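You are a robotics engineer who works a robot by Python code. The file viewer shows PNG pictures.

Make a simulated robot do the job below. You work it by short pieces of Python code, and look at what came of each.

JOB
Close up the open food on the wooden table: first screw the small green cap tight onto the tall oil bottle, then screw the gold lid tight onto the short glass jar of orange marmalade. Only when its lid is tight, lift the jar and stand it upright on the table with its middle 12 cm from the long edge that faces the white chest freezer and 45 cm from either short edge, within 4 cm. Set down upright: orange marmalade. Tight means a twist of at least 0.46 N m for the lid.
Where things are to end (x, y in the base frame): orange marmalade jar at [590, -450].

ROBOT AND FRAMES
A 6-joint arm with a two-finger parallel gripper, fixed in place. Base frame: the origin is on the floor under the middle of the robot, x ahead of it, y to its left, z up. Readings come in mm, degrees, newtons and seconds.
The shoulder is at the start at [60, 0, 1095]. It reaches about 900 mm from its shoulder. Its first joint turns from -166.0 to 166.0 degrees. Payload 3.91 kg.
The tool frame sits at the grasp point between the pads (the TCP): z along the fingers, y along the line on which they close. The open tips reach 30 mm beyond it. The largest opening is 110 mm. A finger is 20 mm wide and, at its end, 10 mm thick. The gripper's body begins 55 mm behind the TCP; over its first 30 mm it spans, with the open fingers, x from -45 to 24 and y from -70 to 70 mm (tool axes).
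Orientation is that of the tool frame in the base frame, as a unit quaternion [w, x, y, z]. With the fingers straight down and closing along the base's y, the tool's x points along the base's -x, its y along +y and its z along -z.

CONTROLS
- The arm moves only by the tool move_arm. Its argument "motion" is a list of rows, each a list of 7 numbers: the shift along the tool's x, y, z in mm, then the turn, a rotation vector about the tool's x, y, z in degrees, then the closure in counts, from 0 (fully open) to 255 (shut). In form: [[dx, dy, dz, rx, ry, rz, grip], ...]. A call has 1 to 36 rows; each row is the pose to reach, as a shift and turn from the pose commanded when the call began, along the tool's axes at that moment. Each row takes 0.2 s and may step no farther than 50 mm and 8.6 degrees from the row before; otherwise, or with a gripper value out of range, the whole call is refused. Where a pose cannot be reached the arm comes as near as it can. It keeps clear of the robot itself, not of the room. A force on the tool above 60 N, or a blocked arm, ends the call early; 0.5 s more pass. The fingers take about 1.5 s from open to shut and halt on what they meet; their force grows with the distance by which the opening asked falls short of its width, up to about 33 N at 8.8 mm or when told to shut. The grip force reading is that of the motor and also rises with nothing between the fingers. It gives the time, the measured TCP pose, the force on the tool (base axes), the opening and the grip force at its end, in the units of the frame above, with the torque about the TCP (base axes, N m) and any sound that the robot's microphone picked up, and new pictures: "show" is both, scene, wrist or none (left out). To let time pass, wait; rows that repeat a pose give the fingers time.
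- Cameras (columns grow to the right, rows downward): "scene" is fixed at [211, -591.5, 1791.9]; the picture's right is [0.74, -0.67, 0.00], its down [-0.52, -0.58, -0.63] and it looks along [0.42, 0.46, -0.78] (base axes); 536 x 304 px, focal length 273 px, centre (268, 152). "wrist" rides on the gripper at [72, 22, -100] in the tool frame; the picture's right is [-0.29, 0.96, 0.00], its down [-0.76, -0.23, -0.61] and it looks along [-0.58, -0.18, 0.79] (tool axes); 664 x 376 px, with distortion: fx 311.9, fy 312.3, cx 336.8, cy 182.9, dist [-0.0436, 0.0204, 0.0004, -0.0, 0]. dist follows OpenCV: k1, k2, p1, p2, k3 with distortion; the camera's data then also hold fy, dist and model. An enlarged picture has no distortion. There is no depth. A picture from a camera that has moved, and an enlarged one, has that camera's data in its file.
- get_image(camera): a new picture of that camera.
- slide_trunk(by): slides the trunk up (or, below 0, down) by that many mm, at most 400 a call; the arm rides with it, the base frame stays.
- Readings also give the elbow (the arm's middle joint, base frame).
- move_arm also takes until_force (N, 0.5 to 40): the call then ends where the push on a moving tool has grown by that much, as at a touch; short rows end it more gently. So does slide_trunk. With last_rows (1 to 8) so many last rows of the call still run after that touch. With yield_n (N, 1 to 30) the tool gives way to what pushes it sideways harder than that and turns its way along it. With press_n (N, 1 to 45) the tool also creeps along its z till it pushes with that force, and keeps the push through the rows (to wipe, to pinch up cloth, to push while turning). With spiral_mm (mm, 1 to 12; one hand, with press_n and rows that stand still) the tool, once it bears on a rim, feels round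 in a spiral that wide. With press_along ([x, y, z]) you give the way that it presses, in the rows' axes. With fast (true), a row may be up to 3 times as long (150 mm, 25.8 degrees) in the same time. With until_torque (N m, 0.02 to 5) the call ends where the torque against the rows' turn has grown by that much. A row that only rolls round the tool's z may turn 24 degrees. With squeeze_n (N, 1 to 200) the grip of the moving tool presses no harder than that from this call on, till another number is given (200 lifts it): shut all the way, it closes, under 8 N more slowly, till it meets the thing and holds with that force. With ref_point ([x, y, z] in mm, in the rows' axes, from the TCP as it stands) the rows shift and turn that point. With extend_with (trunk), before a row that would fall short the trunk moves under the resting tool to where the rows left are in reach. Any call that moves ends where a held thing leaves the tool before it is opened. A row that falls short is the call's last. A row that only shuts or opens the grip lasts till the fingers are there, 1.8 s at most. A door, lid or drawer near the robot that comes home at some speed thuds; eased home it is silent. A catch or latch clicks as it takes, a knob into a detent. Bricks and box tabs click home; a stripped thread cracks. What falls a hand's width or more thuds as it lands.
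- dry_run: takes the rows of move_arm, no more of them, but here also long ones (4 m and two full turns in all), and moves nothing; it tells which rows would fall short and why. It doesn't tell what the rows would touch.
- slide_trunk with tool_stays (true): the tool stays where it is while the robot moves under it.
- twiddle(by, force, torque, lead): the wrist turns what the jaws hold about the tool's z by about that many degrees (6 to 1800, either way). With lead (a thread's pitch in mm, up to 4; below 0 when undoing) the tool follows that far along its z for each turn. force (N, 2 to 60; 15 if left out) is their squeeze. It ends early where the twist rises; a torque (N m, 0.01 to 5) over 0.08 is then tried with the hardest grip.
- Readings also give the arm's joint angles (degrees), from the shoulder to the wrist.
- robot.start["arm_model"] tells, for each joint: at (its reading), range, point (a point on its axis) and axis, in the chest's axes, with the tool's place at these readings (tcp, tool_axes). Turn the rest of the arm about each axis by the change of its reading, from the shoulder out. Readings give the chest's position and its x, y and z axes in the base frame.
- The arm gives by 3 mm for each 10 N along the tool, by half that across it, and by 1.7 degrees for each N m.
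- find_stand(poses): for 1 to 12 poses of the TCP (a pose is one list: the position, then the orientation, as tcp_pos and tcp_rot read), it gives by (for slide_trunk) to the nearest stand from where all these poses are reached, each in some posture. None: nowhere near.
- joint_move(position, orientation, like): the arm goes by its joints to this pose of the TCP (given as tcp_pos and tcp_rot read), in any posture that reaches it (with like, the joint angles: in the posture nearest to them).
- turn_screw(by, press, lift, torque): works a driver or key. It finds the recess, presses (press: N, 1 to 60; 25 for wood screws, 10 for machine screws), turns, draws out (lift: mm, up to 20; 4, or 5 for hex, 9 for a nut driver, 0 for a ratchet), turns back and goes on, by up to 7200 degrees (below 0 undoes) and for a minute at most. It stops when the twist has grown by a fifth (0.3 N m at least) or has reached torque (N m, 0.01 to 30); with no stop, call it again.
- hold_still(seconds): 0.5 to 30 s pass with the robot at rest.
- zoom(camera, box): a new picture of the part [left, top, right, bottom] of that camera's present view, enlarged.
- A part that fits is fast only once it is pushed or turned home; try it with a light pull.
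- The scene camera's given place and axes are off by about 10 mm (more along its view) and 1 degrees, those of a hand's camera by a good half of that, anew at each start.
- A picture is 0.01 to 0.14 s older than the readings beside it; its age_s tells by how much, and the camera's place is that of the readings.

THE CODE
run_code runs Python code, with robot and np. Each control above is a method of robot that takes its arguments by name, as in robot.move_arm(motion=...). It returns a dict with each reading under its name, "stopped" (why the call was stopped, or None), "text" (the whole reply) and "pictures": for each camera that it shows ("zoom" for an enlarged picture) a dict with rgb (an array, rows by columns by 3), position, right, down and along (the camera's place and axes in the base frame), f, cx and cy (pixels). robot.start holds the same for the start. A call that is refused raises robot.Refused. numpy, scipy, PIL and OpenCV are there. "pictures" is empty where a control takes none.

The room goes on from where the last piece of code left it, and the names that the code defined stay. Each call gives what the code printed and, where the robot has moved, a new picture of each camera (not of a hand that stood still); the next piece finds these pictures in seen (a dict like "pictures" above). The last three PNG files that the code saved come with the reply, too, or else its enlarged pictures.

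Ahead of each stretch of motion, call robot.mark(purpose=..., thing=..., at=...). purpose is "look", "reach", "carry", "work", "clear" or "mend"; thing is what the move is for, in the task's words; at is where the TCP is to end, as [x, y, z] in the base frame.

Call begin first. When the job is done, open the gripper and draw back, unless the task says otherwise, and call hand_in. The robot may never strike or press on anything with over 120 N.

Request:
begin()

```text
The code runs in /workdir/runs/start0.
t: 0.0
tcp_pos: [307.0, -106.4, 1296.5]
tcp_rot: [0.001, -0.001, 1.0, -0.001]
contact_force: [0.4, -1.0, -0.6]
moment: [0.01, 0.0, 0.0]
width: 109.9
gripper_force: 0.0
joint angles: [23.5, -5.5, 0.0, 82.4, 0.0, 103.1, -23.5]
elbow: [2.2, 26.4, 1454.0]
trunk travel left (down, up): [-535.0, 55.0]
chest position: [0.7, 0.4, 1095.7]
chest axes: [[1.0, 0.0, 0.0], [0.0, 1.0, -0.0003], [0.0, 0.0003, 1.0]]
at 0 s; pictures: scene, wrist
```

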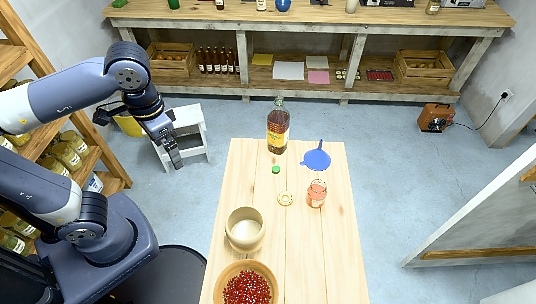

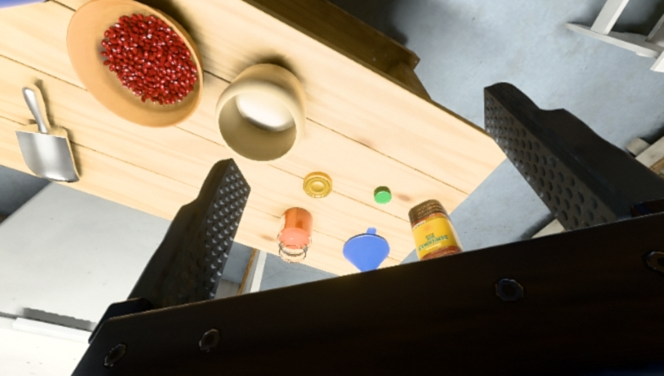

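```python
import numpy as np, cv2, json
from PIL import Image
s=robot.start
print(s.keys())
for k,v in s.items():
    if k not in('pictures','text'): print(k,v)
for c,p in s['pictures'].items():
    print(c,{k:v for k,v in p.items() if k!='rgb'})
z1=robot.zoom(camera='scene',box=[240,85,350,220])
print(z1['text']); print({k:v for k,v in z1['pictures']['zoom'].items() if k!='rgb'}, z1['pictures']['zoom']['rgb'].shape)
z2=robot.zoom(camera='wrist',box=[260,150,480,290])
print({k:v for k,v in z2['pictures']['zoom'].items() if k!='rgb'}, z2['pictures']['zoom']['rgb'].shape)
z3=robot.zoom(camera='scene',box=[0,0,536,304])
```

```text
dict_keys(['stopped', 'text', 't', 'tcp_pos', 'tcp_rot', 'contact_force', 'moment', 'width', 'gripper_force', 'joint angles', 'elbow', 'trunk travel left (down, up)', 'chest position', 'chest axes', 'pictures', 'arm_model'])
stopped None
t 0.0
tcp_pos [307.0, -106.4, 1296.5]
tcp_rot [0.001, -0.001, 1.0, -0.001]
contact_force [0.4, -1.0, -0.6]
moment [0.01, 0.0, 0.0]
width 109.9
gripper_force 0.0
joint angles [23.5, -5.5, 0.0, 82.4, 0.0, 103.1, -23.5]
elbow [2.2, 26.4, 1454.0]
trunk travel left (down, up) [-535.0, 55.0]
chest position [0.7, 0.4, 1095.7]
chest axes [[1.0, 0.0, 0.0], [0.0, 1.0, -0.0003], [0.0, 0.0003, 1.0]]
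arm_model {'at': [23.47, -5.51, 0.0, 82.43, 0.0, 103.09, -23.46], 'range': [[-164.0, 164.0], [-84.0, 118.0], [0.0, 0.0], [2.0, 152.0], [-164.0, 164.0], [-115.0, 115.0], [-172.0, 172.0]], 'point': [[60.0, -0.3, -165.5], [60.0, -0.4, 0.2], [50.4, 3.8, 108.9], [0.6, 25.3, 359.6], [102.9, -19.1, 354.7], [307.0, -107.7, 406.4], [307.0, -107.7, 336.4]], 'axis': [[0.0, 0.0003, -1.0], [0.3983, 0.9172, 0.0003], [0.0, 0.0, 0.0], [0.3983, 0.9172, 0.0003], [0.8934, -0.388, 0.2262], [0.3983, 0.9172, 0.0003], [-0.0001, 0.0003, -1.0]], 'slides': [False, False, False, False, False, False, False], 'tcp': [307.0, -107.7, 201.4], 'tool_axes': [[-1.0, 0.0002, 0.0001], [0.0002, 1.0, 0.0003], [-0.0001, 0.0003, -1.0]]}
scene {'position': array([ 211. , -591.5, 1791.9]), 'right': array([ 0.7415, -0.6709,  0.    ]), 'down': array([-0.5227, -0.5777, -0.627 ]), 'along': array([ 0.4207,  0.4649, -0.779 ]), 'f': 272.8, 'cx': 268.0, 'cy': 152.0, 'age_s': 0.034}
wrist {'position': array([ 234.6,  -84.7, 1395.8]), 'right': array([ 0.2911,  0.9567, -0.0023]), 'down': array([ 0.7605, -0.2299,  0.6073]), 'along': array([ 0.5805, -0.1786, -0.7944]), 'f': 311.9, 'cx': 336.8, 'cy': 182.9, 'fy': 312.3, 'dist': array([-0.0436,  0.0204,  0.0004, -0.    ,  0.    ]), 'model': 'radial', 'age_s': 0.041}
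2.25 times; it has an f, cx and cy of its own
{'position': array([ 211. , -591.5, 1791.9]), 'right': array([ 0.7415, -0.6709,  0.    ]), 'down': array([-0.5227, -0.5777, -0.627 ]), 'along': array([ 0.4207,  0.4649, -0.779 ]), 'f': 614.4, 'cx': 207.2, 'cy': 150.9, 'age_s': 0.034} (304, 536, 3)
{'position': array([ 234.6,  -84.7, 1395.8]), 'right': array([ 0.2911,  0.9567, -0.0023]), 'down': array([ 0.7605, -0.2299,  0.6073]), 'along': array([ 0.5805, -0.1786, -0.7944]), 'f': 831.0, 'cx': 241.8, 'cy': 88.3, 'age_s': 0.041} (377, 664, 3)
at 0 s; pictures: 002_zoom.png, 003_zoom.png, 004_zoom.png
```

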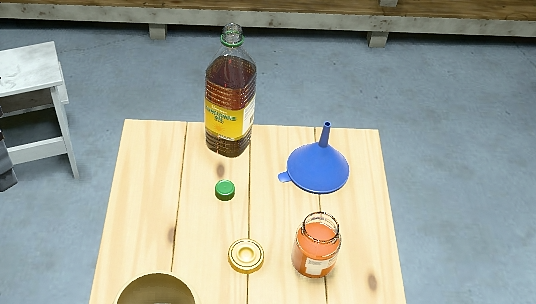

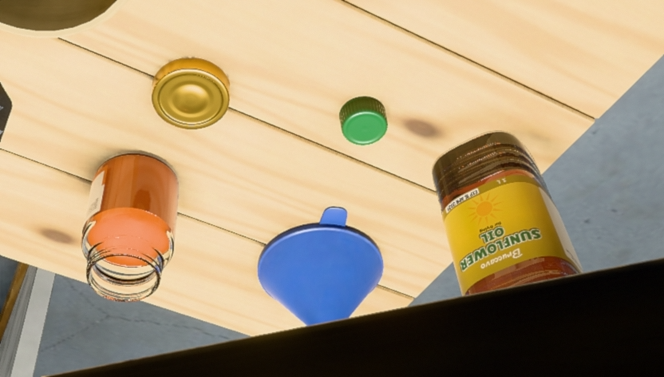

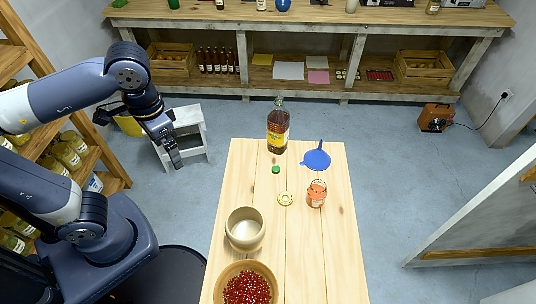

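```python
from scipy.spatial.transform import Rotation as Rot
from scipy.optimize import least_squares
def Z(cam,box):
    return robot.zoom(camera=cam,box=[int(b) for b in box])['pictures']['zoom']
def ray(p,u,v):
    if 'dist' in p:
        K=np.array([[p['f'],0,p['cx']],[0,p.get('fy',p['f']),p['cy']],[0,0,1]])
        x,y=cv2.undistortPoints(np.array([[[u,v]]],float),K,np.array(p['dist']))[0,0]
    else:
        x=(u-p['cx'])/p['f']; y=(v-p['cy'])/p['f']
    d=x*p['right']+y*p['down']+p['along']
    return np.array(p['position'],float), d/np.linalg.norm(d)
def proj(p,X):
    X=np.atleast_2d(np.array(X,float))-p['position']
    x=X@p['right']/(X@p['along']); y=X@p['down']/(X@p['along'])
    if 'dist' in p:
        k1,k2,p1,p2,k3=p['dist']; r2=x*x+y*y; s=1+k1*r2+k2*r2*r2+k3*r2**3
        x,y=x*s+2*p1*x*y+p2*(r2+2*x*x), y*s+p1*(r2+2*y*y)+2*p2*x*y
    return np.stack([x*p['f']+p['cx'],y*p.get('fy',p['f'])+p['cy']],-1)
def tri(*rays):
    A=np.zeros((3,3));b=np.zeros(3)
    for o,d in rays:
        M=np.eye(3)-np.outer(d,d);A+=M;b+=M@o
    X=np.linalg.solve(A,b)
    return X,[round(float(np.linalg.norm(np.cross(X-o,d))),1) for o,d in rays]
def onz(p,u,v,z):
    o,d=ray(p,u,v); return o+d*(z-o[2])/d[2]
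def save(p,name,s=2):
    im=p['rgb'] if isinstance(p,dict) else p
    Image.fromarray(cv2.resize(np.ascontiguousarray(im),None,fx=s,fy=s,interpolation=cv2.INTER_CUBIC)).save(name)
np.set_printoptions(precision=2,suppress=True)
S1=Z('scene',[235,90,340,160]); S2=Z('scene',[250,160,339,210])
W1=Z('wrist',[270,165,400,270])
save(S1,'a.png');save(S2,'b.png');save(W1,'c.png')
for p in (S1,S2,W1): print(p['f'],p['cx'],p['cy'])
S0=s['pictures']['scene'];W0=s['pictures']['wrist']
SZ=z1['pictures']['zoom'];WZ=z2['pictures']['zoom']
```

```text
1184.9 183.3 269.3
1643.2 108.4 -46.7
1116.1 338.4 63.9
at 0 s; pictures: a.png, b.png, c.png
```

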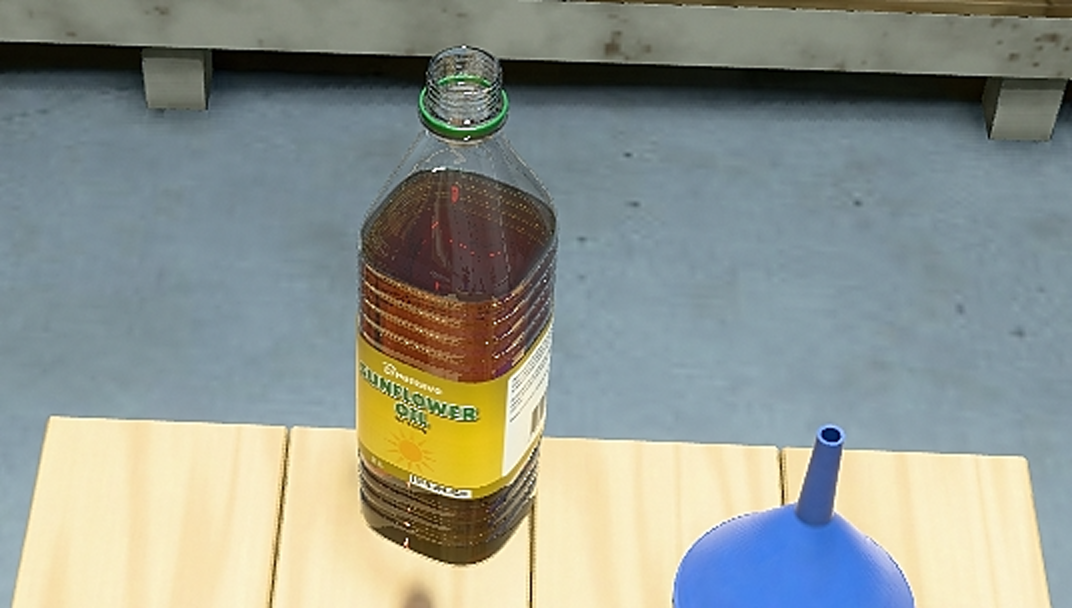

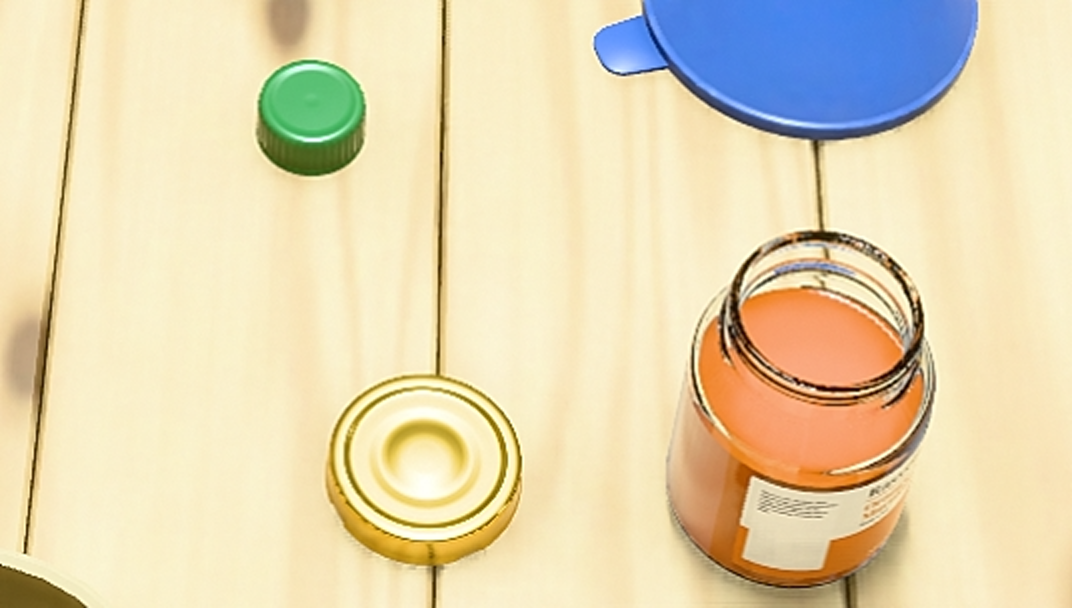

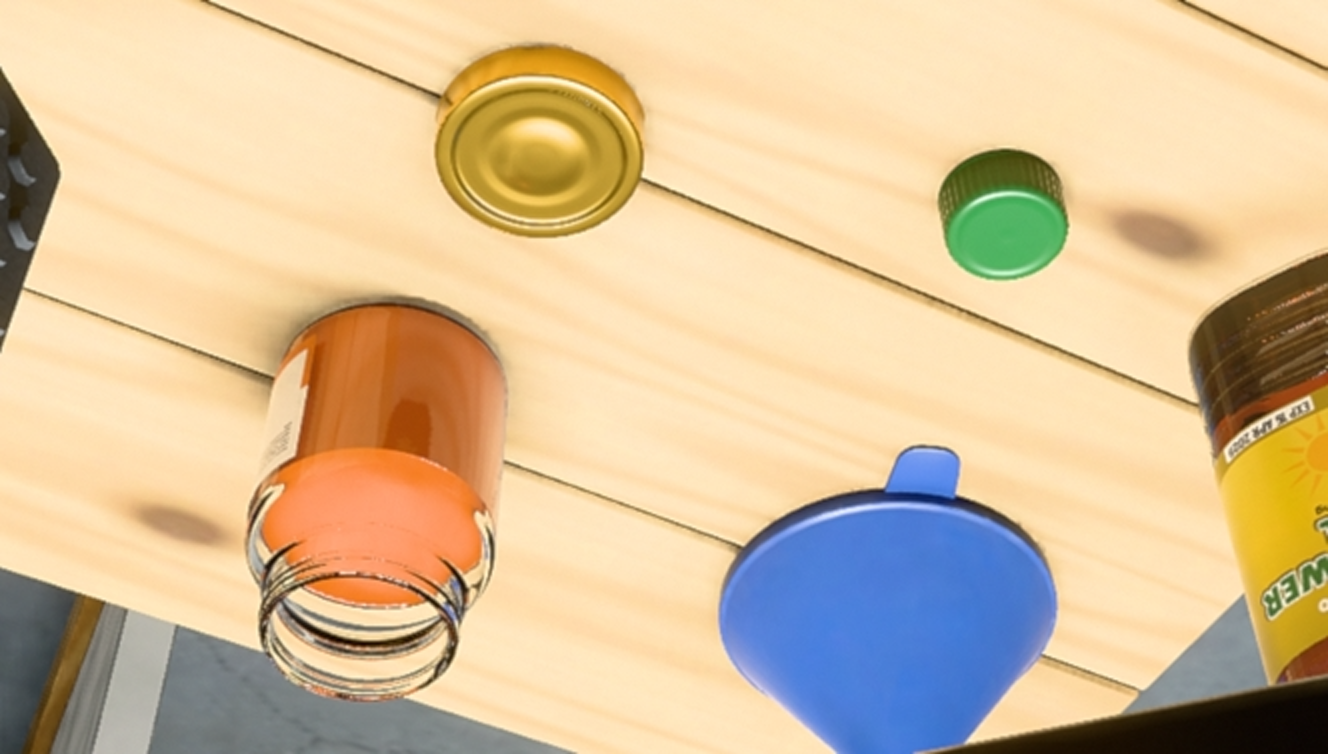

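```python
def r2(p,u,v,s=2): return ray(p,(u+.5)/s-.5,(v+.5)/s-.5)
print('cap top',tri(r2(S2,311,101),r2(W1,1005,233)))
print('lid top',tri(r2(S2,426,458),r2(W1,539,155)))
print('jar mouth',tri(r2(S2,826,312),r2(W1,360,637)))
print('funnel tab',tri(r2(S2,597,50),r2(W1,928,447)))
print('knot',tri(r2(S2,288,10),r2(W1,1158,234)))
print('corner',tri(r2(S1,50,417),ray(W0,506,157)))
print('groove end',tri(r2(S1,781,448),r2(W1,1139,692)))
print('groove end1',tri(r2(S1,289,427),ray(WZ,596,119)))
print('knot2',tri(ray(SZ,372,283),r2(W1,180,525)))
```

```text
cap top (array([ 682.45, -120.76,  867.08]), [5.7, 5.7])
lid top (array([ 614.27, -247.88,  865.38]), [4.8, 4.8])
jar mouth (array([ 695.06, -327.09,  964.07]), [6.6, 6.6])
funnel tab (array([ 778.91, -166.28,  854.82]), [5.7, 5.7])
knot (array([713.71, -75.63, 847.5 ]), [5.9, 5.9])
corner (array([646.72, 136.66, 870.66]), [6.9, 6.9])
groove end (array([ 932.4 , -121.99,  848.91]), [8.7, 8.7])
groove end1 (array([752.08,  68.53, 840.79]), [7.4, 7.4])
knot2 (array([ 736.27, -424.15,  858.23]), [6.7, 6.7])
at 0 s; pictures: none, as the robot has not moved
```

```python
S3=Z('scene',[255,92,305,160]); W2=Z('wrist',[385,185,485,270]); S4=Z('scene',[140,115,200,175])
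save(S3,'a.png',3);save(W2,'b.png');save(S4,'c.png',3)
o,d=r2(S1,464,70)
for z in (1080,1100,1120,1140): print(z,o+d*(z-o[2])/d[2])
o,d=r2(S1,448,505); print(o+d*(850-o[2])/d[2])
```

```text
1080 [ 813.76    8.36 1080.  ]
1100 [ 796.83   -8.49 1100.  ]
1120 [ 779.89  -25.34 1120.  ]
1140 [ 762.96  -42.19 1140.  ]
[765.8  -40.64 850.  ]
at 0 s; pictures: a.png, b.png, c.png
```

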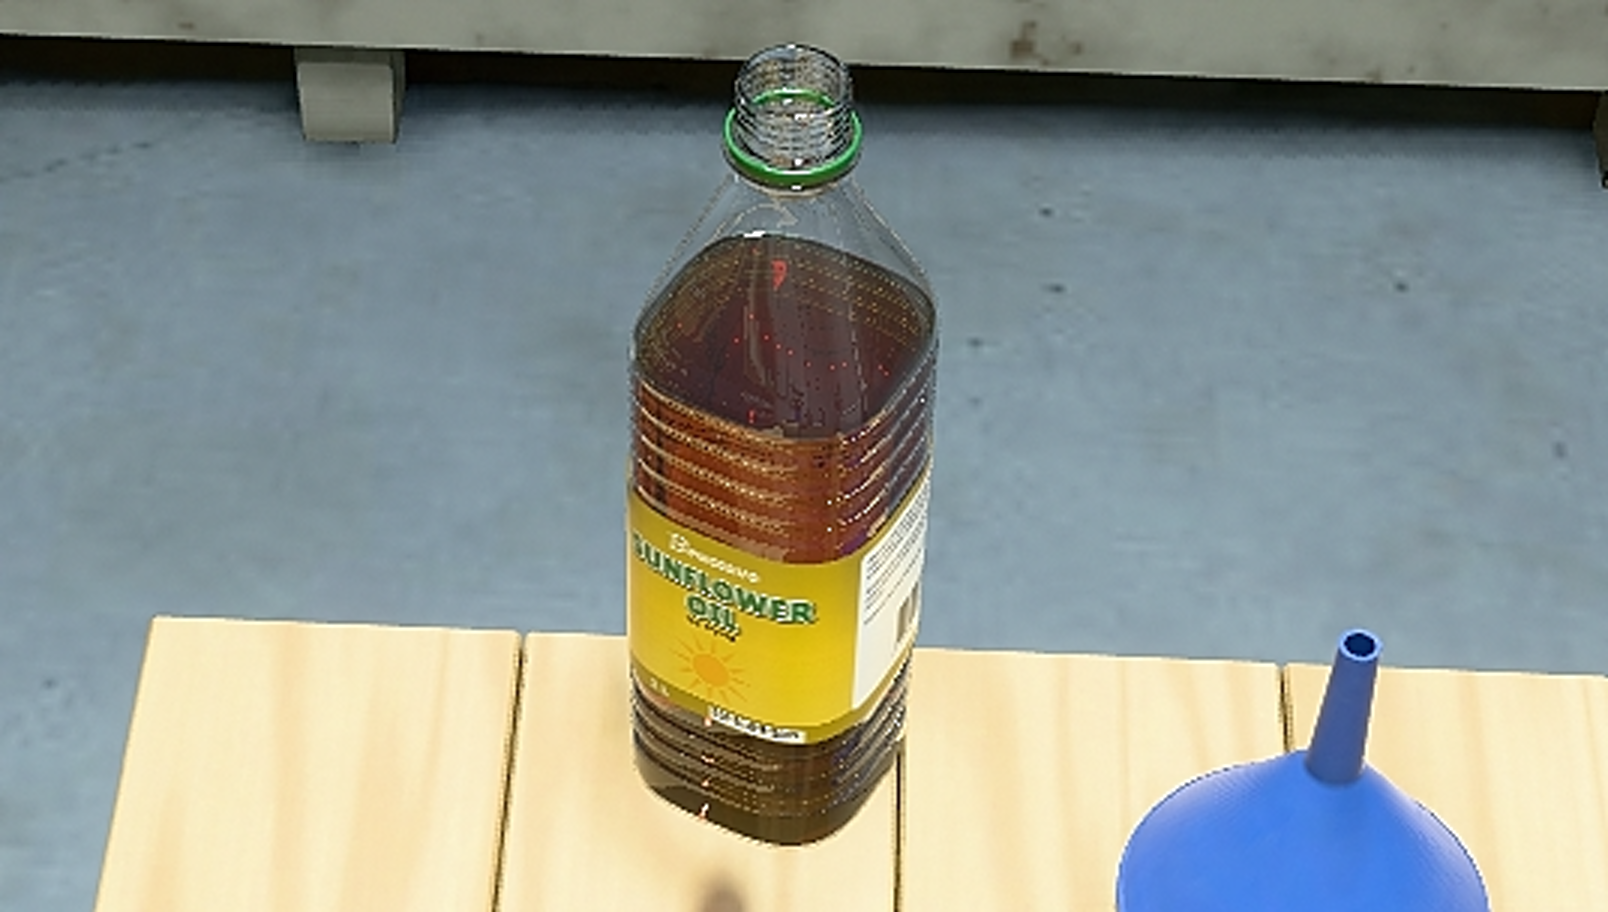

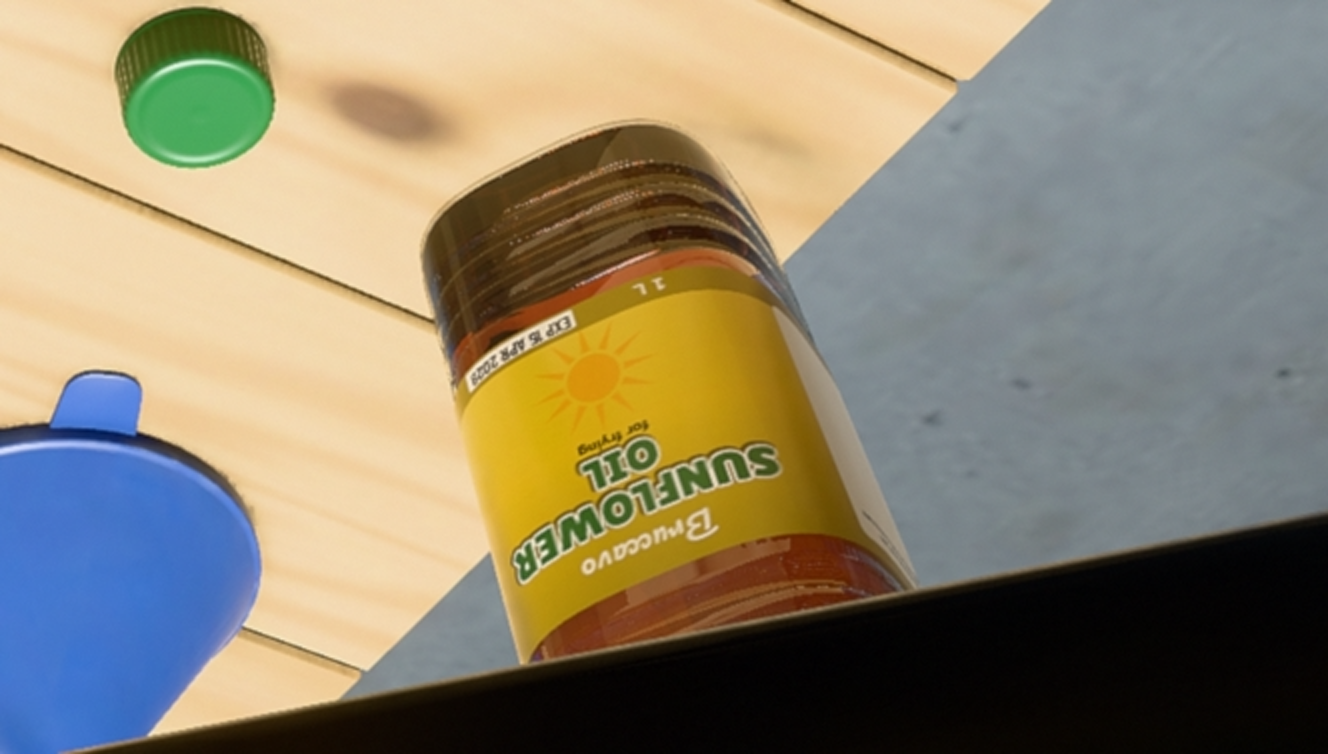

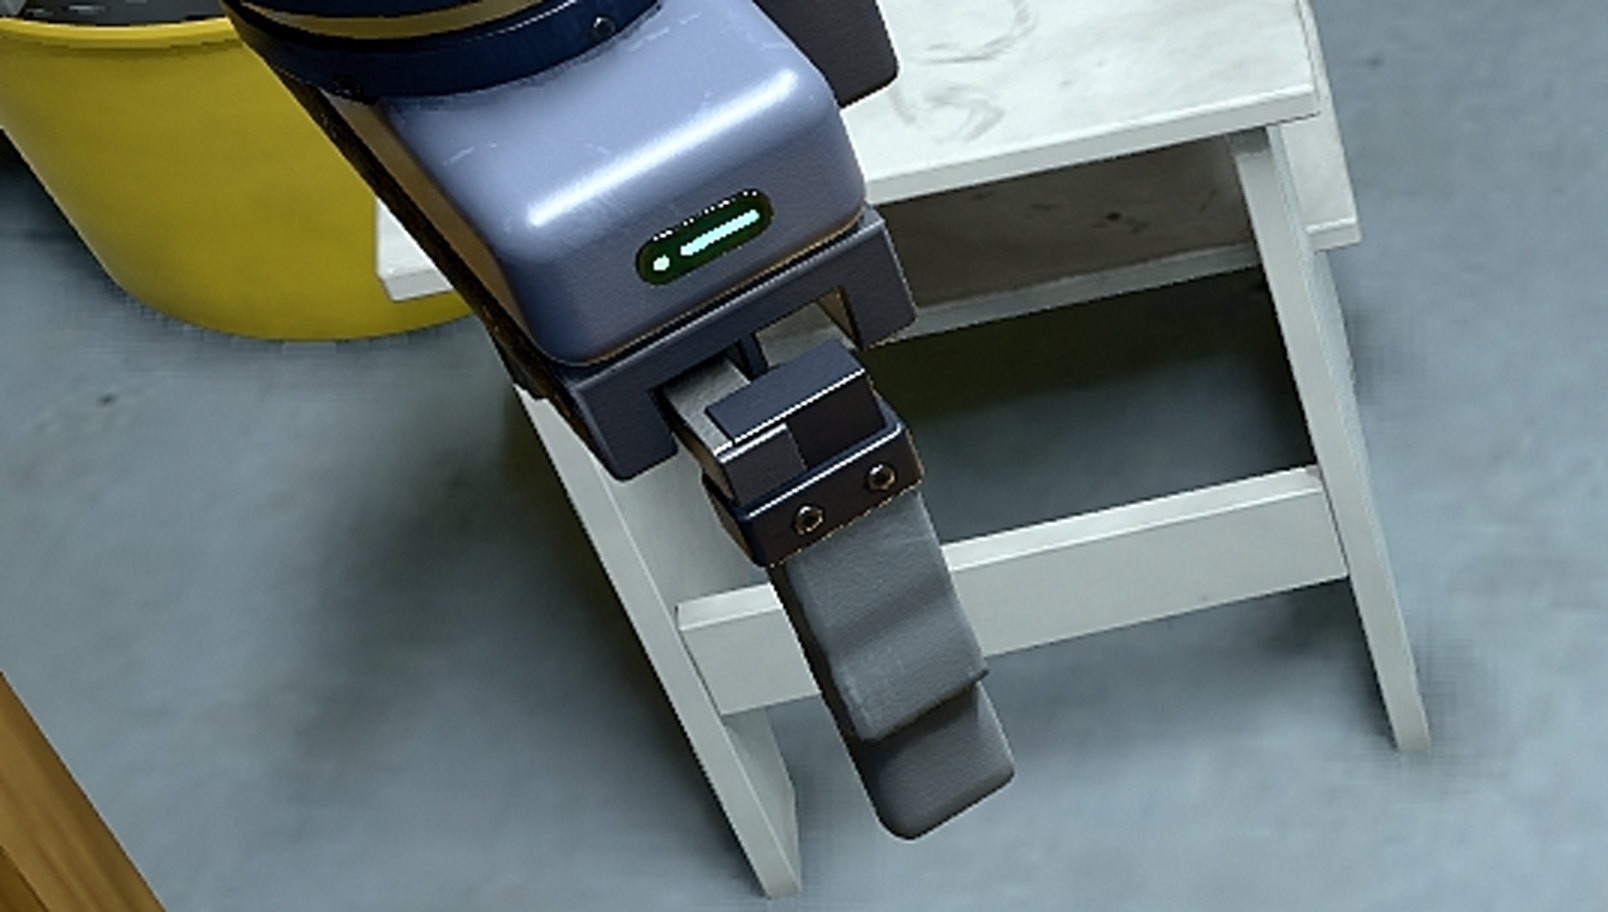

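```python
print('sun',tri(r2(S3,709,668,3),r2(W2,594,377)))
def q2R(q): return Rot.from_quat([q[1],q[2],q[3],q[0]]).as_matrix()
def R2q(R):
    q=Rot.from_matrix(R).as_quat(); return [float(q[3]),float(q[0]),float(q[1]),float(q[2])]
RD=np.diag([-1.,1,-1])
def Rz(a): return Rot.from_euler('z',a,degrees=True).as_matrix()
def down(yaw): return Rz(yaw)@RD
for P in ([770,-35,1160],[770,-35,1140],[750,-35,1150],[740,-35,1150],[730,-35,1150],[720,-35,1160],[682,-121,885],[695,-327,1000],[695,-327,985],[590,-450,1000]):
    r=robot.find_stand(poses=[P+R2q(down(0))])
    print(P,{k:v for k,v in r.items() if k not in('pictures',)})
```

```text
sun (array([733.91, -44.54, 931.99]), [7.1, 7.1])
[770, -35, 1160] {'stopped': None, 'text': 'by: None', 'by': None}
[770, -35, 1140] {'stopped': None, 'text': 'by: None', 'by': None}
[750, -35, 1150] {'stopped': None, 'text': 'by: None', 'by': None}
[740, -35, 1150] {'stopped': None, 'text': 'by: None', 'by': None}
[730, -35, 1150] {'stopped': None, 'text': 'by: None', 'by': None}
[720, -35, 1160] {'stopped': None, 'text': 'by: None', 'by': None}
[682, -121, 885] {'stopped': None, 'text': 'by: 0.0', 'by': 0.0}
[695, -327, 1000] {'stopped': None, 'text': 'by: None', 'by': None}
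[695, -327, 985] {'stopped': None, 'text': 'by: None', 'by': None}
[590, -450, 1000] {'stopped': None, 'text': 'by: None', 'by': None}
at 0 s; pictures: scene, wrist
```

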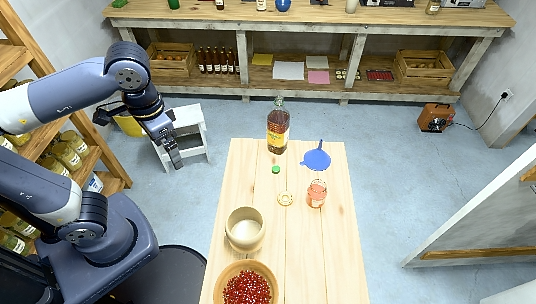

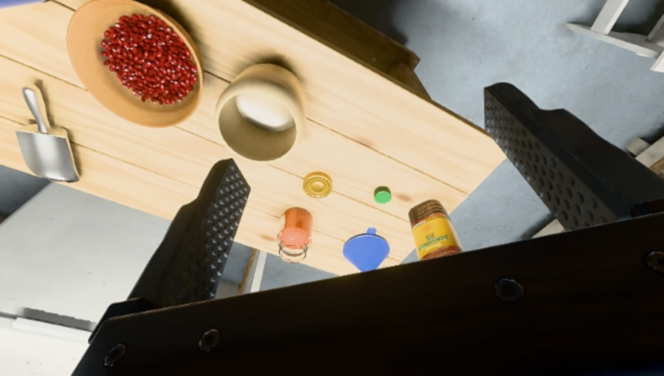

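```python
S5=Z('scene',[80,60,220,180]); S6=Z('scene',[200,190,380,304]); W3=Z('wrist',[0,0,330,200])
save(S5,'a.png');save(S6,'b.png');save(W3,'c.png')
print(proj(S5,W0['position'])*2)
am=s['arm_model']
def fk(q,trunk=1095.):
    R=np.array(am['tool_axes']).T; p=np.array(am['tcp'])
    for i in reversed(range(7)):
        ax=np.array(am['axis'][i]); 
        if np.linalg.norm(ax)==0: continue
        Ri=Rot.from_rotvec(ax/np.linalg.norm(ax)*np.radians(q[i]-am['at'][i])).as_matrix(); c=np.array(am['point'][i])
        p=c+Ri@(p-c); R=Ri@R
    return p+[0,0,trunk],R
def ik(p,R,trunk=1095.,q0=None):
    q0=np.array([5,45,0,50,0,60,0.]) if q0 is None else np.array(q0,float)
    def f(x):
        pp,RR=fk(x,trunk); return np.r_[pp-p,300*Rot.from_matrix(RR.T@R).as_rotvec(),x[2]]
    r=least_squares(f,q0); return r.x,np.linalg.norm(r.fun)
def Ry(a): return Rot.from_euler('y',a,degrees=True).as_matrix()
def lean(yaw,t): return Rz(yaw)@Ry(-t)@RD
print(lean(0,30))
for name,C,t in (('bottle',[771,-37,1128],30),('bottle',[771,-37,1128],35),('jar',[695,-327,962],20),('jar',[695,-327,962],25)):
    az=np.degrees(np.arctan2(C[1],C[0]-60))
    for a in (-70,-60,-45,0,45,60,70):
        R=lean(az+a,t); p=np.array(C)-R@[3,0,25]
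        print(name,t,a,*ik(p,R,1150))
```

```text
[[329.18 324.59]]
[[-0.87  0.    0.5 ]
 [ 0.    1.    0.  ]
 [-0.5   0.   -0.87]]
bottle 30 -70 [ -5.97  80.03  -0.    -9.81 -30.08 101.5   70.59] 1.901216346685524
bottle 30 -60 [ -5.5   67.92  -0.    14.63 -27.81  86.02  67.61] 6.26907153684562e-11
bottle 30 -45 [ -4.22  60.31   0.    29.32 -24.49  72.5   55.95] 3.9895089711697274e-10
bottle 30 0 [ 2.94 52.19 -0.   44.39 -0.04 53.42  0.05] 1.590371248722992e-12
bottle 30 45 [ 10.1   60.27   0.    29.39  24.44  72.43 -55.89] 2.558186808214503e-10
bottle 30 60 [ 11.39  67.84  -0.    14.76  27.77  85.93 -67.59] 4.406566580644989e-11
bottle 30 70 [ 11.86  80.02   0.    -9.8   30.04 101.49 -70.54] 1.7523391549549325
bottle 35 -70 [ -7.38  75.49  -0.     1.28 -34.62  95.4   74.57] 5.150387649803717e-13
bottle 35 -60 [ -6.89  65.82  -0.    20.53 -32.99  81.67  71.25] 2.073701095578268e-12
bottle 35 -45 [ -5.45  58.19  -0.    35.12 -30.01  67.14  60.48] 1.8029058774020072e-10
bottle 35 0 [ 2.93 49.57 -0.   50.96 -0.05 44.47  0.06] 5.277510244664117e-13
bottle 35 45 [ 11.33  58.15   0.    35.2   29.97  67.07 -60.43] 1.5615231150701867e-10
bottle 35 60 [ 12.77  65.75  -0.    20.65  32.95  81.59 -71.23] 3.73103005571811e-12
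bottle 35 70 [ 13.27  75.32   0.     1.61  34.58  95.22 -74.62] 3.901697341676558e-13
jar 20 -70 [ 21.3   83.01   0.     9.57 -19.55  82.81  77.62] 7.190374309940946e-13
jar 20 -60 [ 21.67  78.31  -0.    19.28 -18.85  74.68  69.36] 1.5984503862252881e-09
jar 20 -45 [ 22.57  73.75  -0.    28.68 -16.7   65.26  55.06] 5.084004290645719e-13
jar 20 0 [27.21 68.55  0.   39.38 -0.03 52.07  0.04] 4.692622114657155e-13
jar 20 45 [ 31.86  73.72  -0.    28.74  16.66  65.22 -55.  ] 1.0205389430014831e-12
jar 20 60 [ 32.77  78.26   0.    19.37  18.82  74.61 -69.32] 5.0075506817338e-10
jar 20 70 [ 33.13  82.94  -0.     9.7   19.52  82.72 -77.6 ] 9.469349881720606e-13
jar 25 -70 [ 19.8   81.69  -0.    13.58 -24.78  79.94  80.81] 8.296479566755768e-14
jar 25 -60 [ 20.22  76.67  -0.    23.97 -24.35  70.77  73.41] 7.237965325270284e-11
jar 25 -45 [ 21.32  71.66   0.    34.33 -22.37  59.62  59.89] 1.6761986081488314e-13
jar 25 0 [27.21 65.85 -0.   46.35 -0.04 42.8   0.05] 7.533370719791451e-10
jar 25 45 [ 33.11  71.63  -0.    34.38  22.33  59.57 -59.84] 1.752961012882102e-13
jar 25 60 [ 34.21  76.63   0.    24.05  24.32  70.7  -73.37] 1.611885339795607e-11
jar 25 70 [ 34.64  81.62   0.    13.71  24.76  79.85 -80.78] 4.254866221240905e-13
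at 0 s; pictures: a.png, b.png, c.png
```

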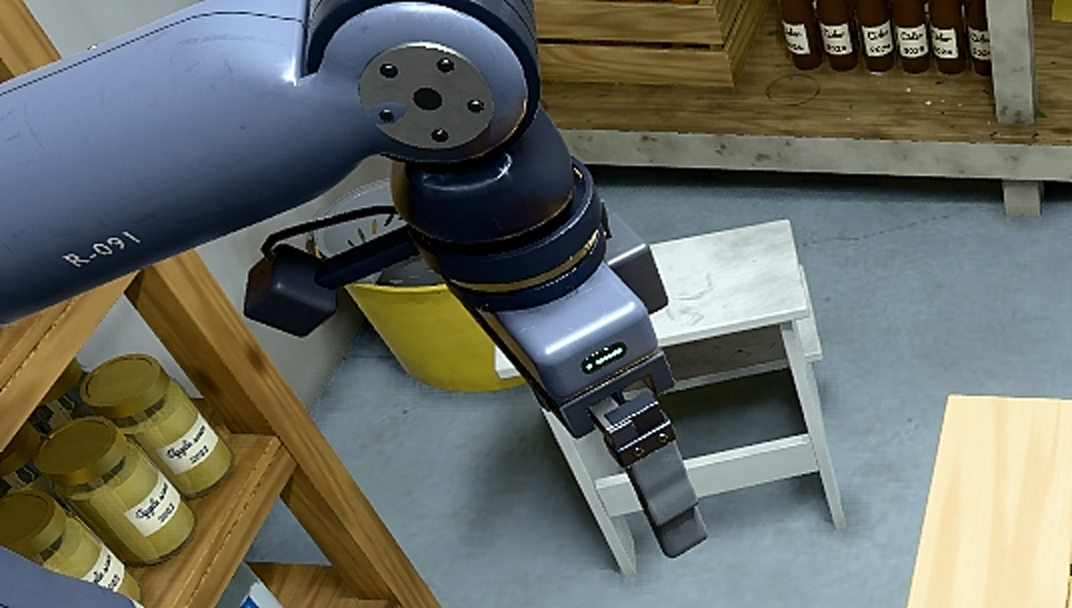

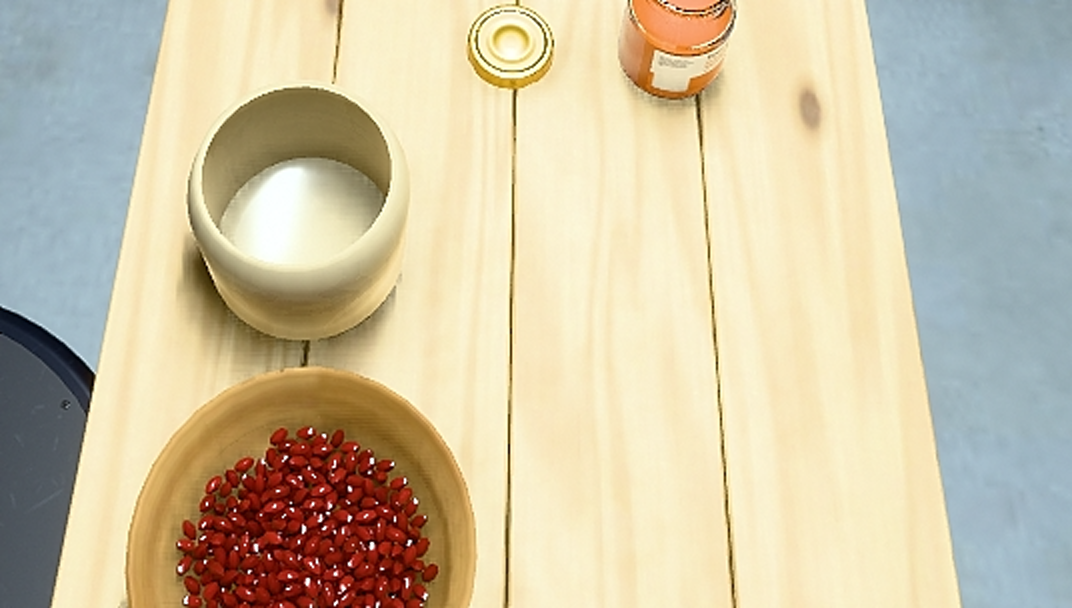

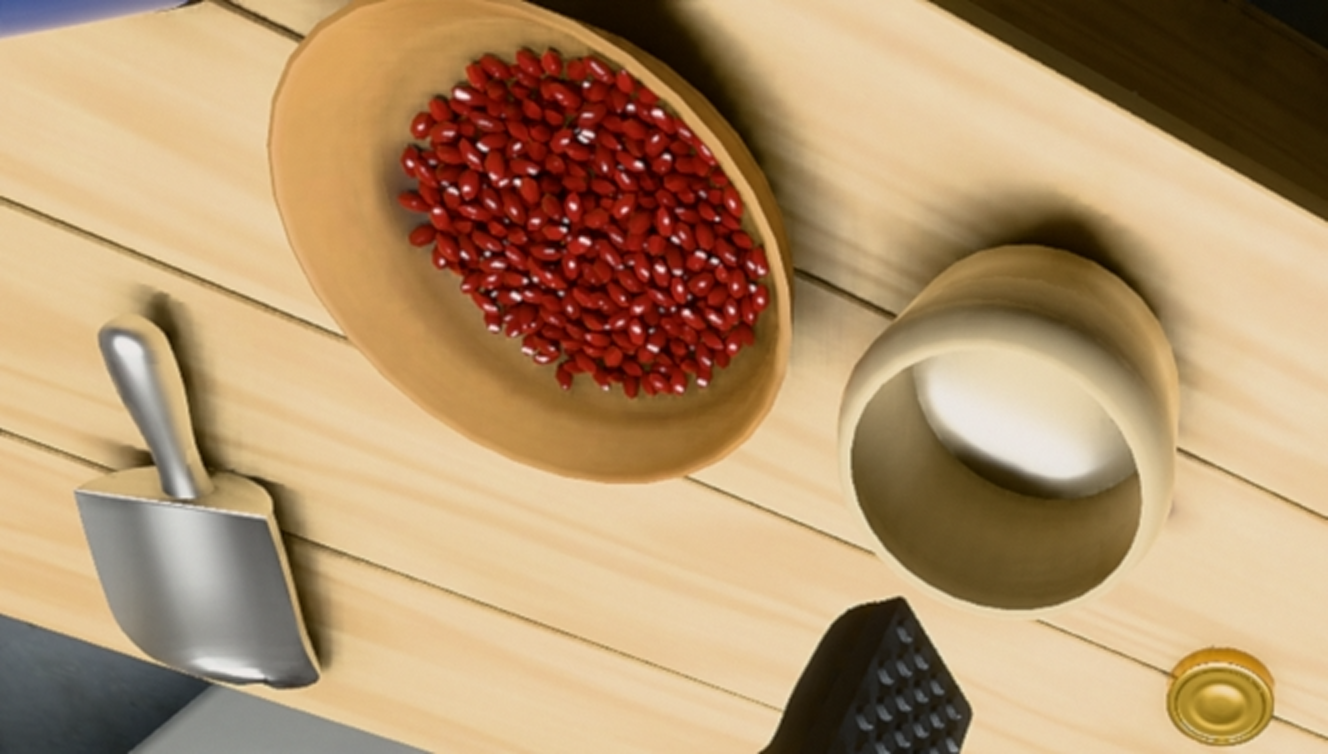

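```python
X,e=tri(r2(S6,297,178),r2(W3,1003,468)); print('pot top',X,e, onz(S6,188/2,195/2,X[2]-15),onz(S6,410/2,195/2,X[2]-15))
print('funnel tip',[onz(S1,830/2,436/2,z) for z in (950,970,990)], onz(SZ,318,168,855))
print('goal px',proj(S6,[590,-450,850])*2)
from scipy.spatial.transform import Slerp
from scipy.interpolate import CubicSpline, PchipInterpolator
last=dict(s)
LOG=[]
def pose(r=None):
    r=last if r is None else r
    return np.array(r['tcp_pos'],float),q2R(r['tcp_rot'])
def rows_from(poses,p0,R0):
    out=[]
    for p,R,g in poses:
        out.append([float(x) for x in np.r_[R0.T@(np.array(p)-p0),Rot.from_matrix(R0.T@R).as_rotvec(degrees=True)]]+[float(g)])
    return out
def ease(n):
    u=np.arange(1,n+1)/n; return u*u*(3-2*u)
def path(ps,Rs,gs,n):
    ps=np.array(ps,float)
    d=[max(np.linalg.norm(ps[i+1]-ps[i]),4*np.degrees(Rot.from_matrix(Rs[i].T@Rs[i+1]).magnitude()),1e-3) for i in range(len(ps)-1)]
    t=np.r_[0,np.cumsum(d)]/np.sum(d); t[-1]=1
    cs=PchipInterpolator(t,ps); sl=Slerp(t,Rot.from_matrix(np.array(Rs)))
    return [(cs(u),sl(min(u,1)).as_matrix(),round(float(np.interp(u,t,gs)))) for u in ease(n)]
def G(w): return int(round(255*(1-w/110.)))
def rep(r):
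    global last
    last=r; LOG.append(r); print(r['text'])
def steps(P,p0,R0):
    a=[];b=[]
    for p,R,g in P:
        a.append(np.linalg.norm(p-p0)); b.append(np.degrees(Rot.from_matrix(R0.T@R).magnitude())); p0,R0=p,R
    return round(max(a),1),round(max(b),1)
print([ (k,v) for k,v in robot.get_image(camera='wrist').items() if k!='pictures'])
```

```text
pot top [ 407.56 -264.15  958.79] [0.4, 0.4] [ 354.13 -222.58  943.79] [ 455.09 -313.93  943.79]
funnel tip [array([ 869.79, -189.82,  950.  ]), array([ 854.14, -199.36,  970.  ]), array([ 838.49, -208.9 ,  990.  ])] [ 846.08 -205.86  855.  ]
goal px [[700.99 268.91]]
[('stopped', None), ('text', 'taken'), ('taken', '')]
at 0 s; pictures: none, as the robot has not moved
```

```python
FL0=Z('wrist',[170,150,280,250]); FR0=Z('wrist',[470,70,600,180]); WF0=Z('wrist',[0,0,664,376])
save(FL0,'a.png');save(FR0,'b.png')
p0,R0=pose(s)
for nm,p,sg in (('L',FL0,-1),('R',FR0,1)):
    print(nm,proj(p,[p0+R0@[x,sg*y,30] for x,y in((10,55),(-10,55),(10,65))])*2, p['position'])
print(R0.T@(W0['position']-p0), R0.T@W0['right'],R0.T@W0['down'],R0.T@W0['along'])
```

```text
L [[668.51  46.29]
 [810.41 276.  ]
 [534.25  83.63]] [ 234.6  -84.7 1395.8]
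R [[100.98 163.91]
 [122.52 432.3 ]
 [263.66 118.67]] [ 234.6  -84.7 1395.8]
[ 72.16  21.65 -99.49] [-0.29  0.96  0.  ] [-0.76 -0.23 -0.61] [-0.58 -0.18  0.8 ]
at 0 s; pictures: a.png, b.png
```

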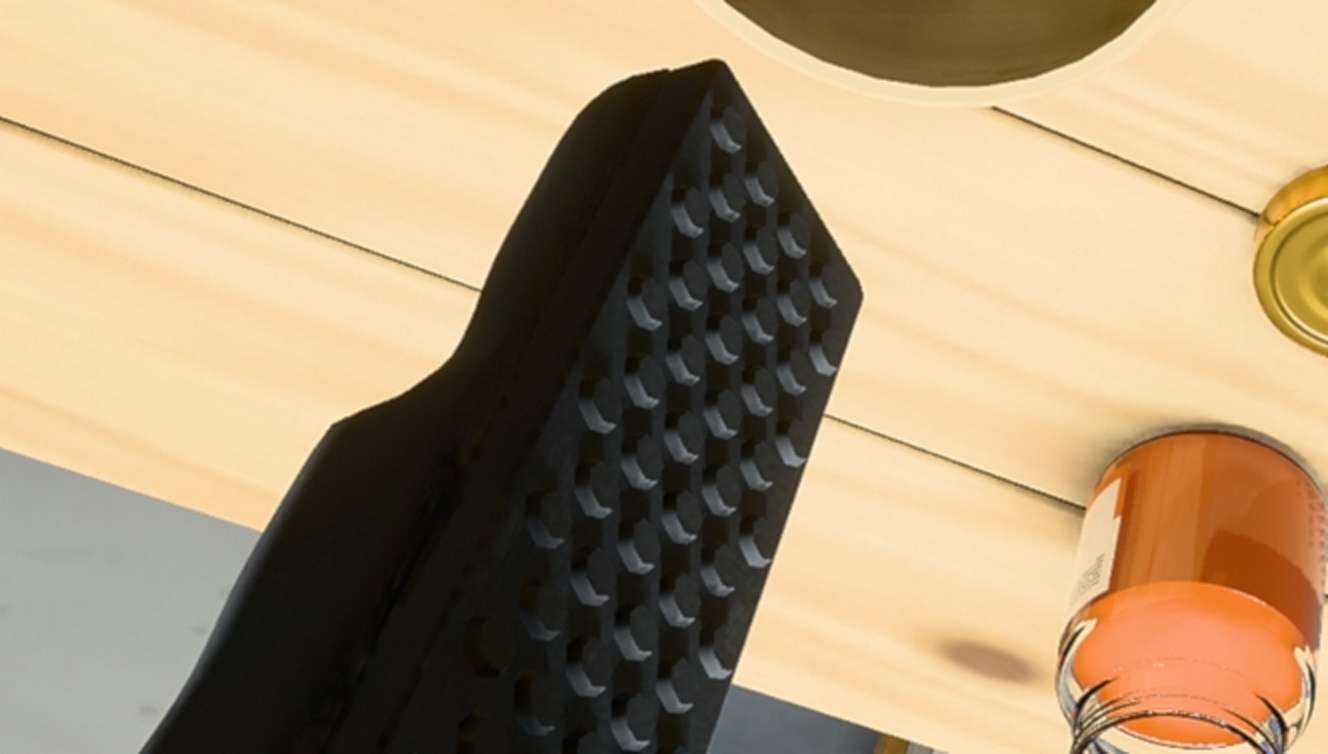

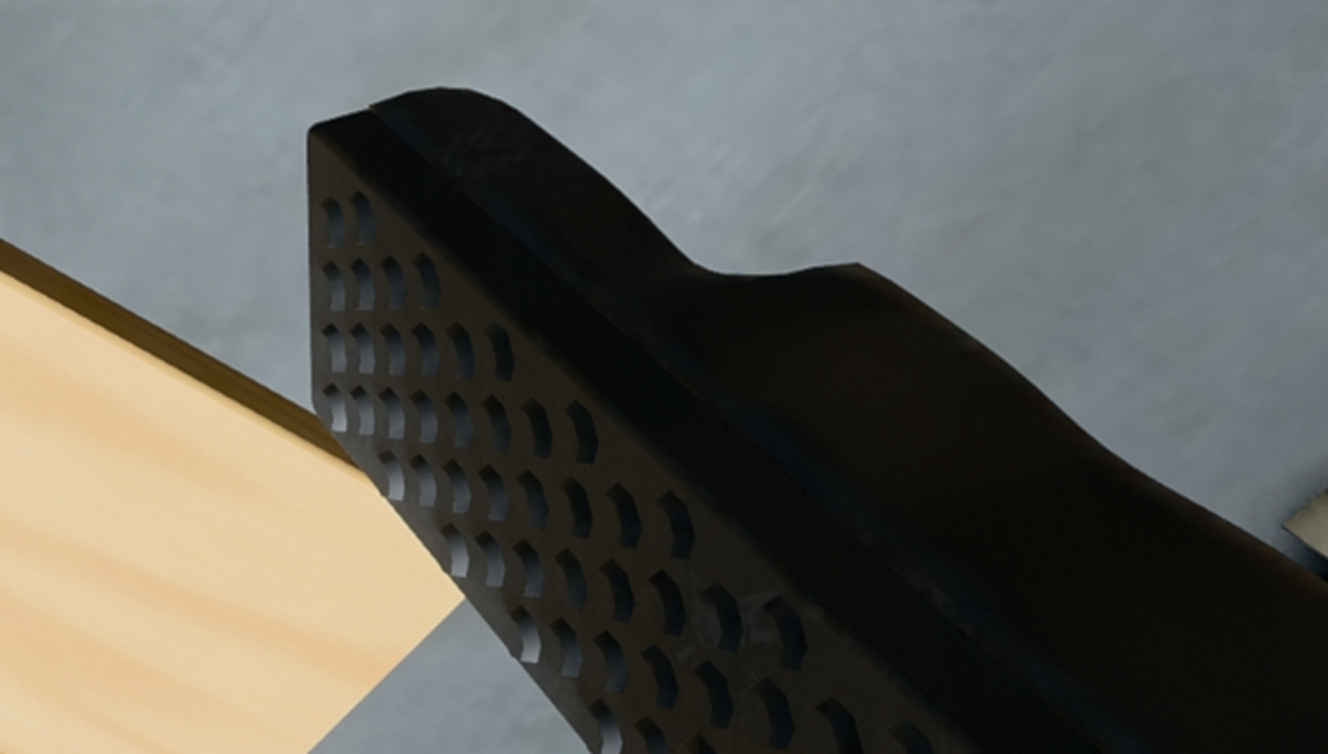

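```python
p0,R0=np.array([307,-107.,1296.5]),RD.copy()
RC=lean(0,30)
tgt=np.array([450,-112,1190.])
P=path([p0,tgt],[R0,RC],[0,G(80)],9); print(steps(P,p0,R0))
robot.mark(purpose='reach',thing='small green cap',at=[672,-121,884])
r=robot.move_arm(motion=rows_from(P,p0,R0),show='both'); rep(r)
cmd=(tgt,RC); rA=r
```

```text
(np.float64(29.6), np.float64(5.0))
t: 2.3
tcp_pos: [450.8, -110.9, 1191.4]
tcp_rot: [0.259, 0.002, 0.966, 0.001]
contact_force: [-0.1, -0.2, 1.0]
moment: [-0.02, 0.01, 0.0]
width: 81.1
gripper_force: 0.1
joint angles: [21.2, 2.2, 0.0, 98.4, 13.4, 52.0, -26.7]
elbow: [44.9, 5.0, 1458.9]
joints allow a turn about the tool's z of: [200.0, -140.0]
trunk travel left (down, up): [-535.0, 55.0]
chest position: [0.9, 0.3, 1095.7]
chest axes: [[1.0, 0.0, -0.0002], [0.0, 1.0, -0.0003], [0.0002, 0.0003, 1.0]]
at 2 s; pictures: scene, wrist
```

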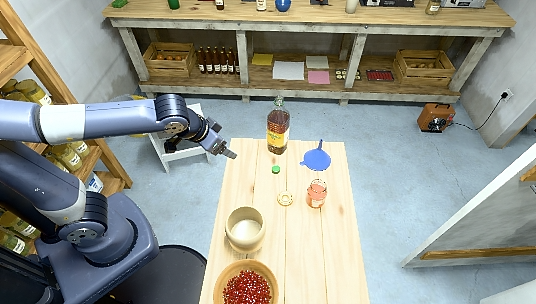

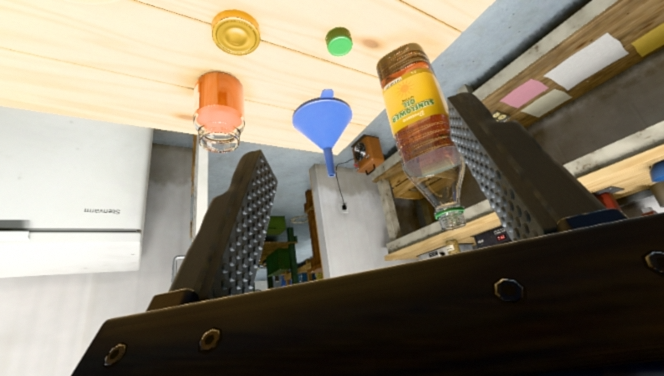

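```python
A1=Z('wrist',[400,185,510,247]); A2=Z('wrist',[200,0,400,100]); A3=Z('wrist',[180,95,350,190]); A4=Z('wrist',[370,20,510,140]); SA=Z('scene',[190,120,279,170])
save(A1,'a.png');save(A2,'b.png');save(A3,'c.png')
for p in (rA['pictures']['wrist'],A1,A2): print(p['position'],p['along'])
```

```text
[ 338.3  -89.7 1241.6] [ 0.9  -0.18 -0.4 ]
[ 338.3  -89.7 1241.6] [ 0.9  -0.18 -0.4 ]
[ 338.3  -89.7 1241.6] [ 0.9  -0.18 -0.4 ]
at 2 s; pictures: a.png, b.png, c.png
```

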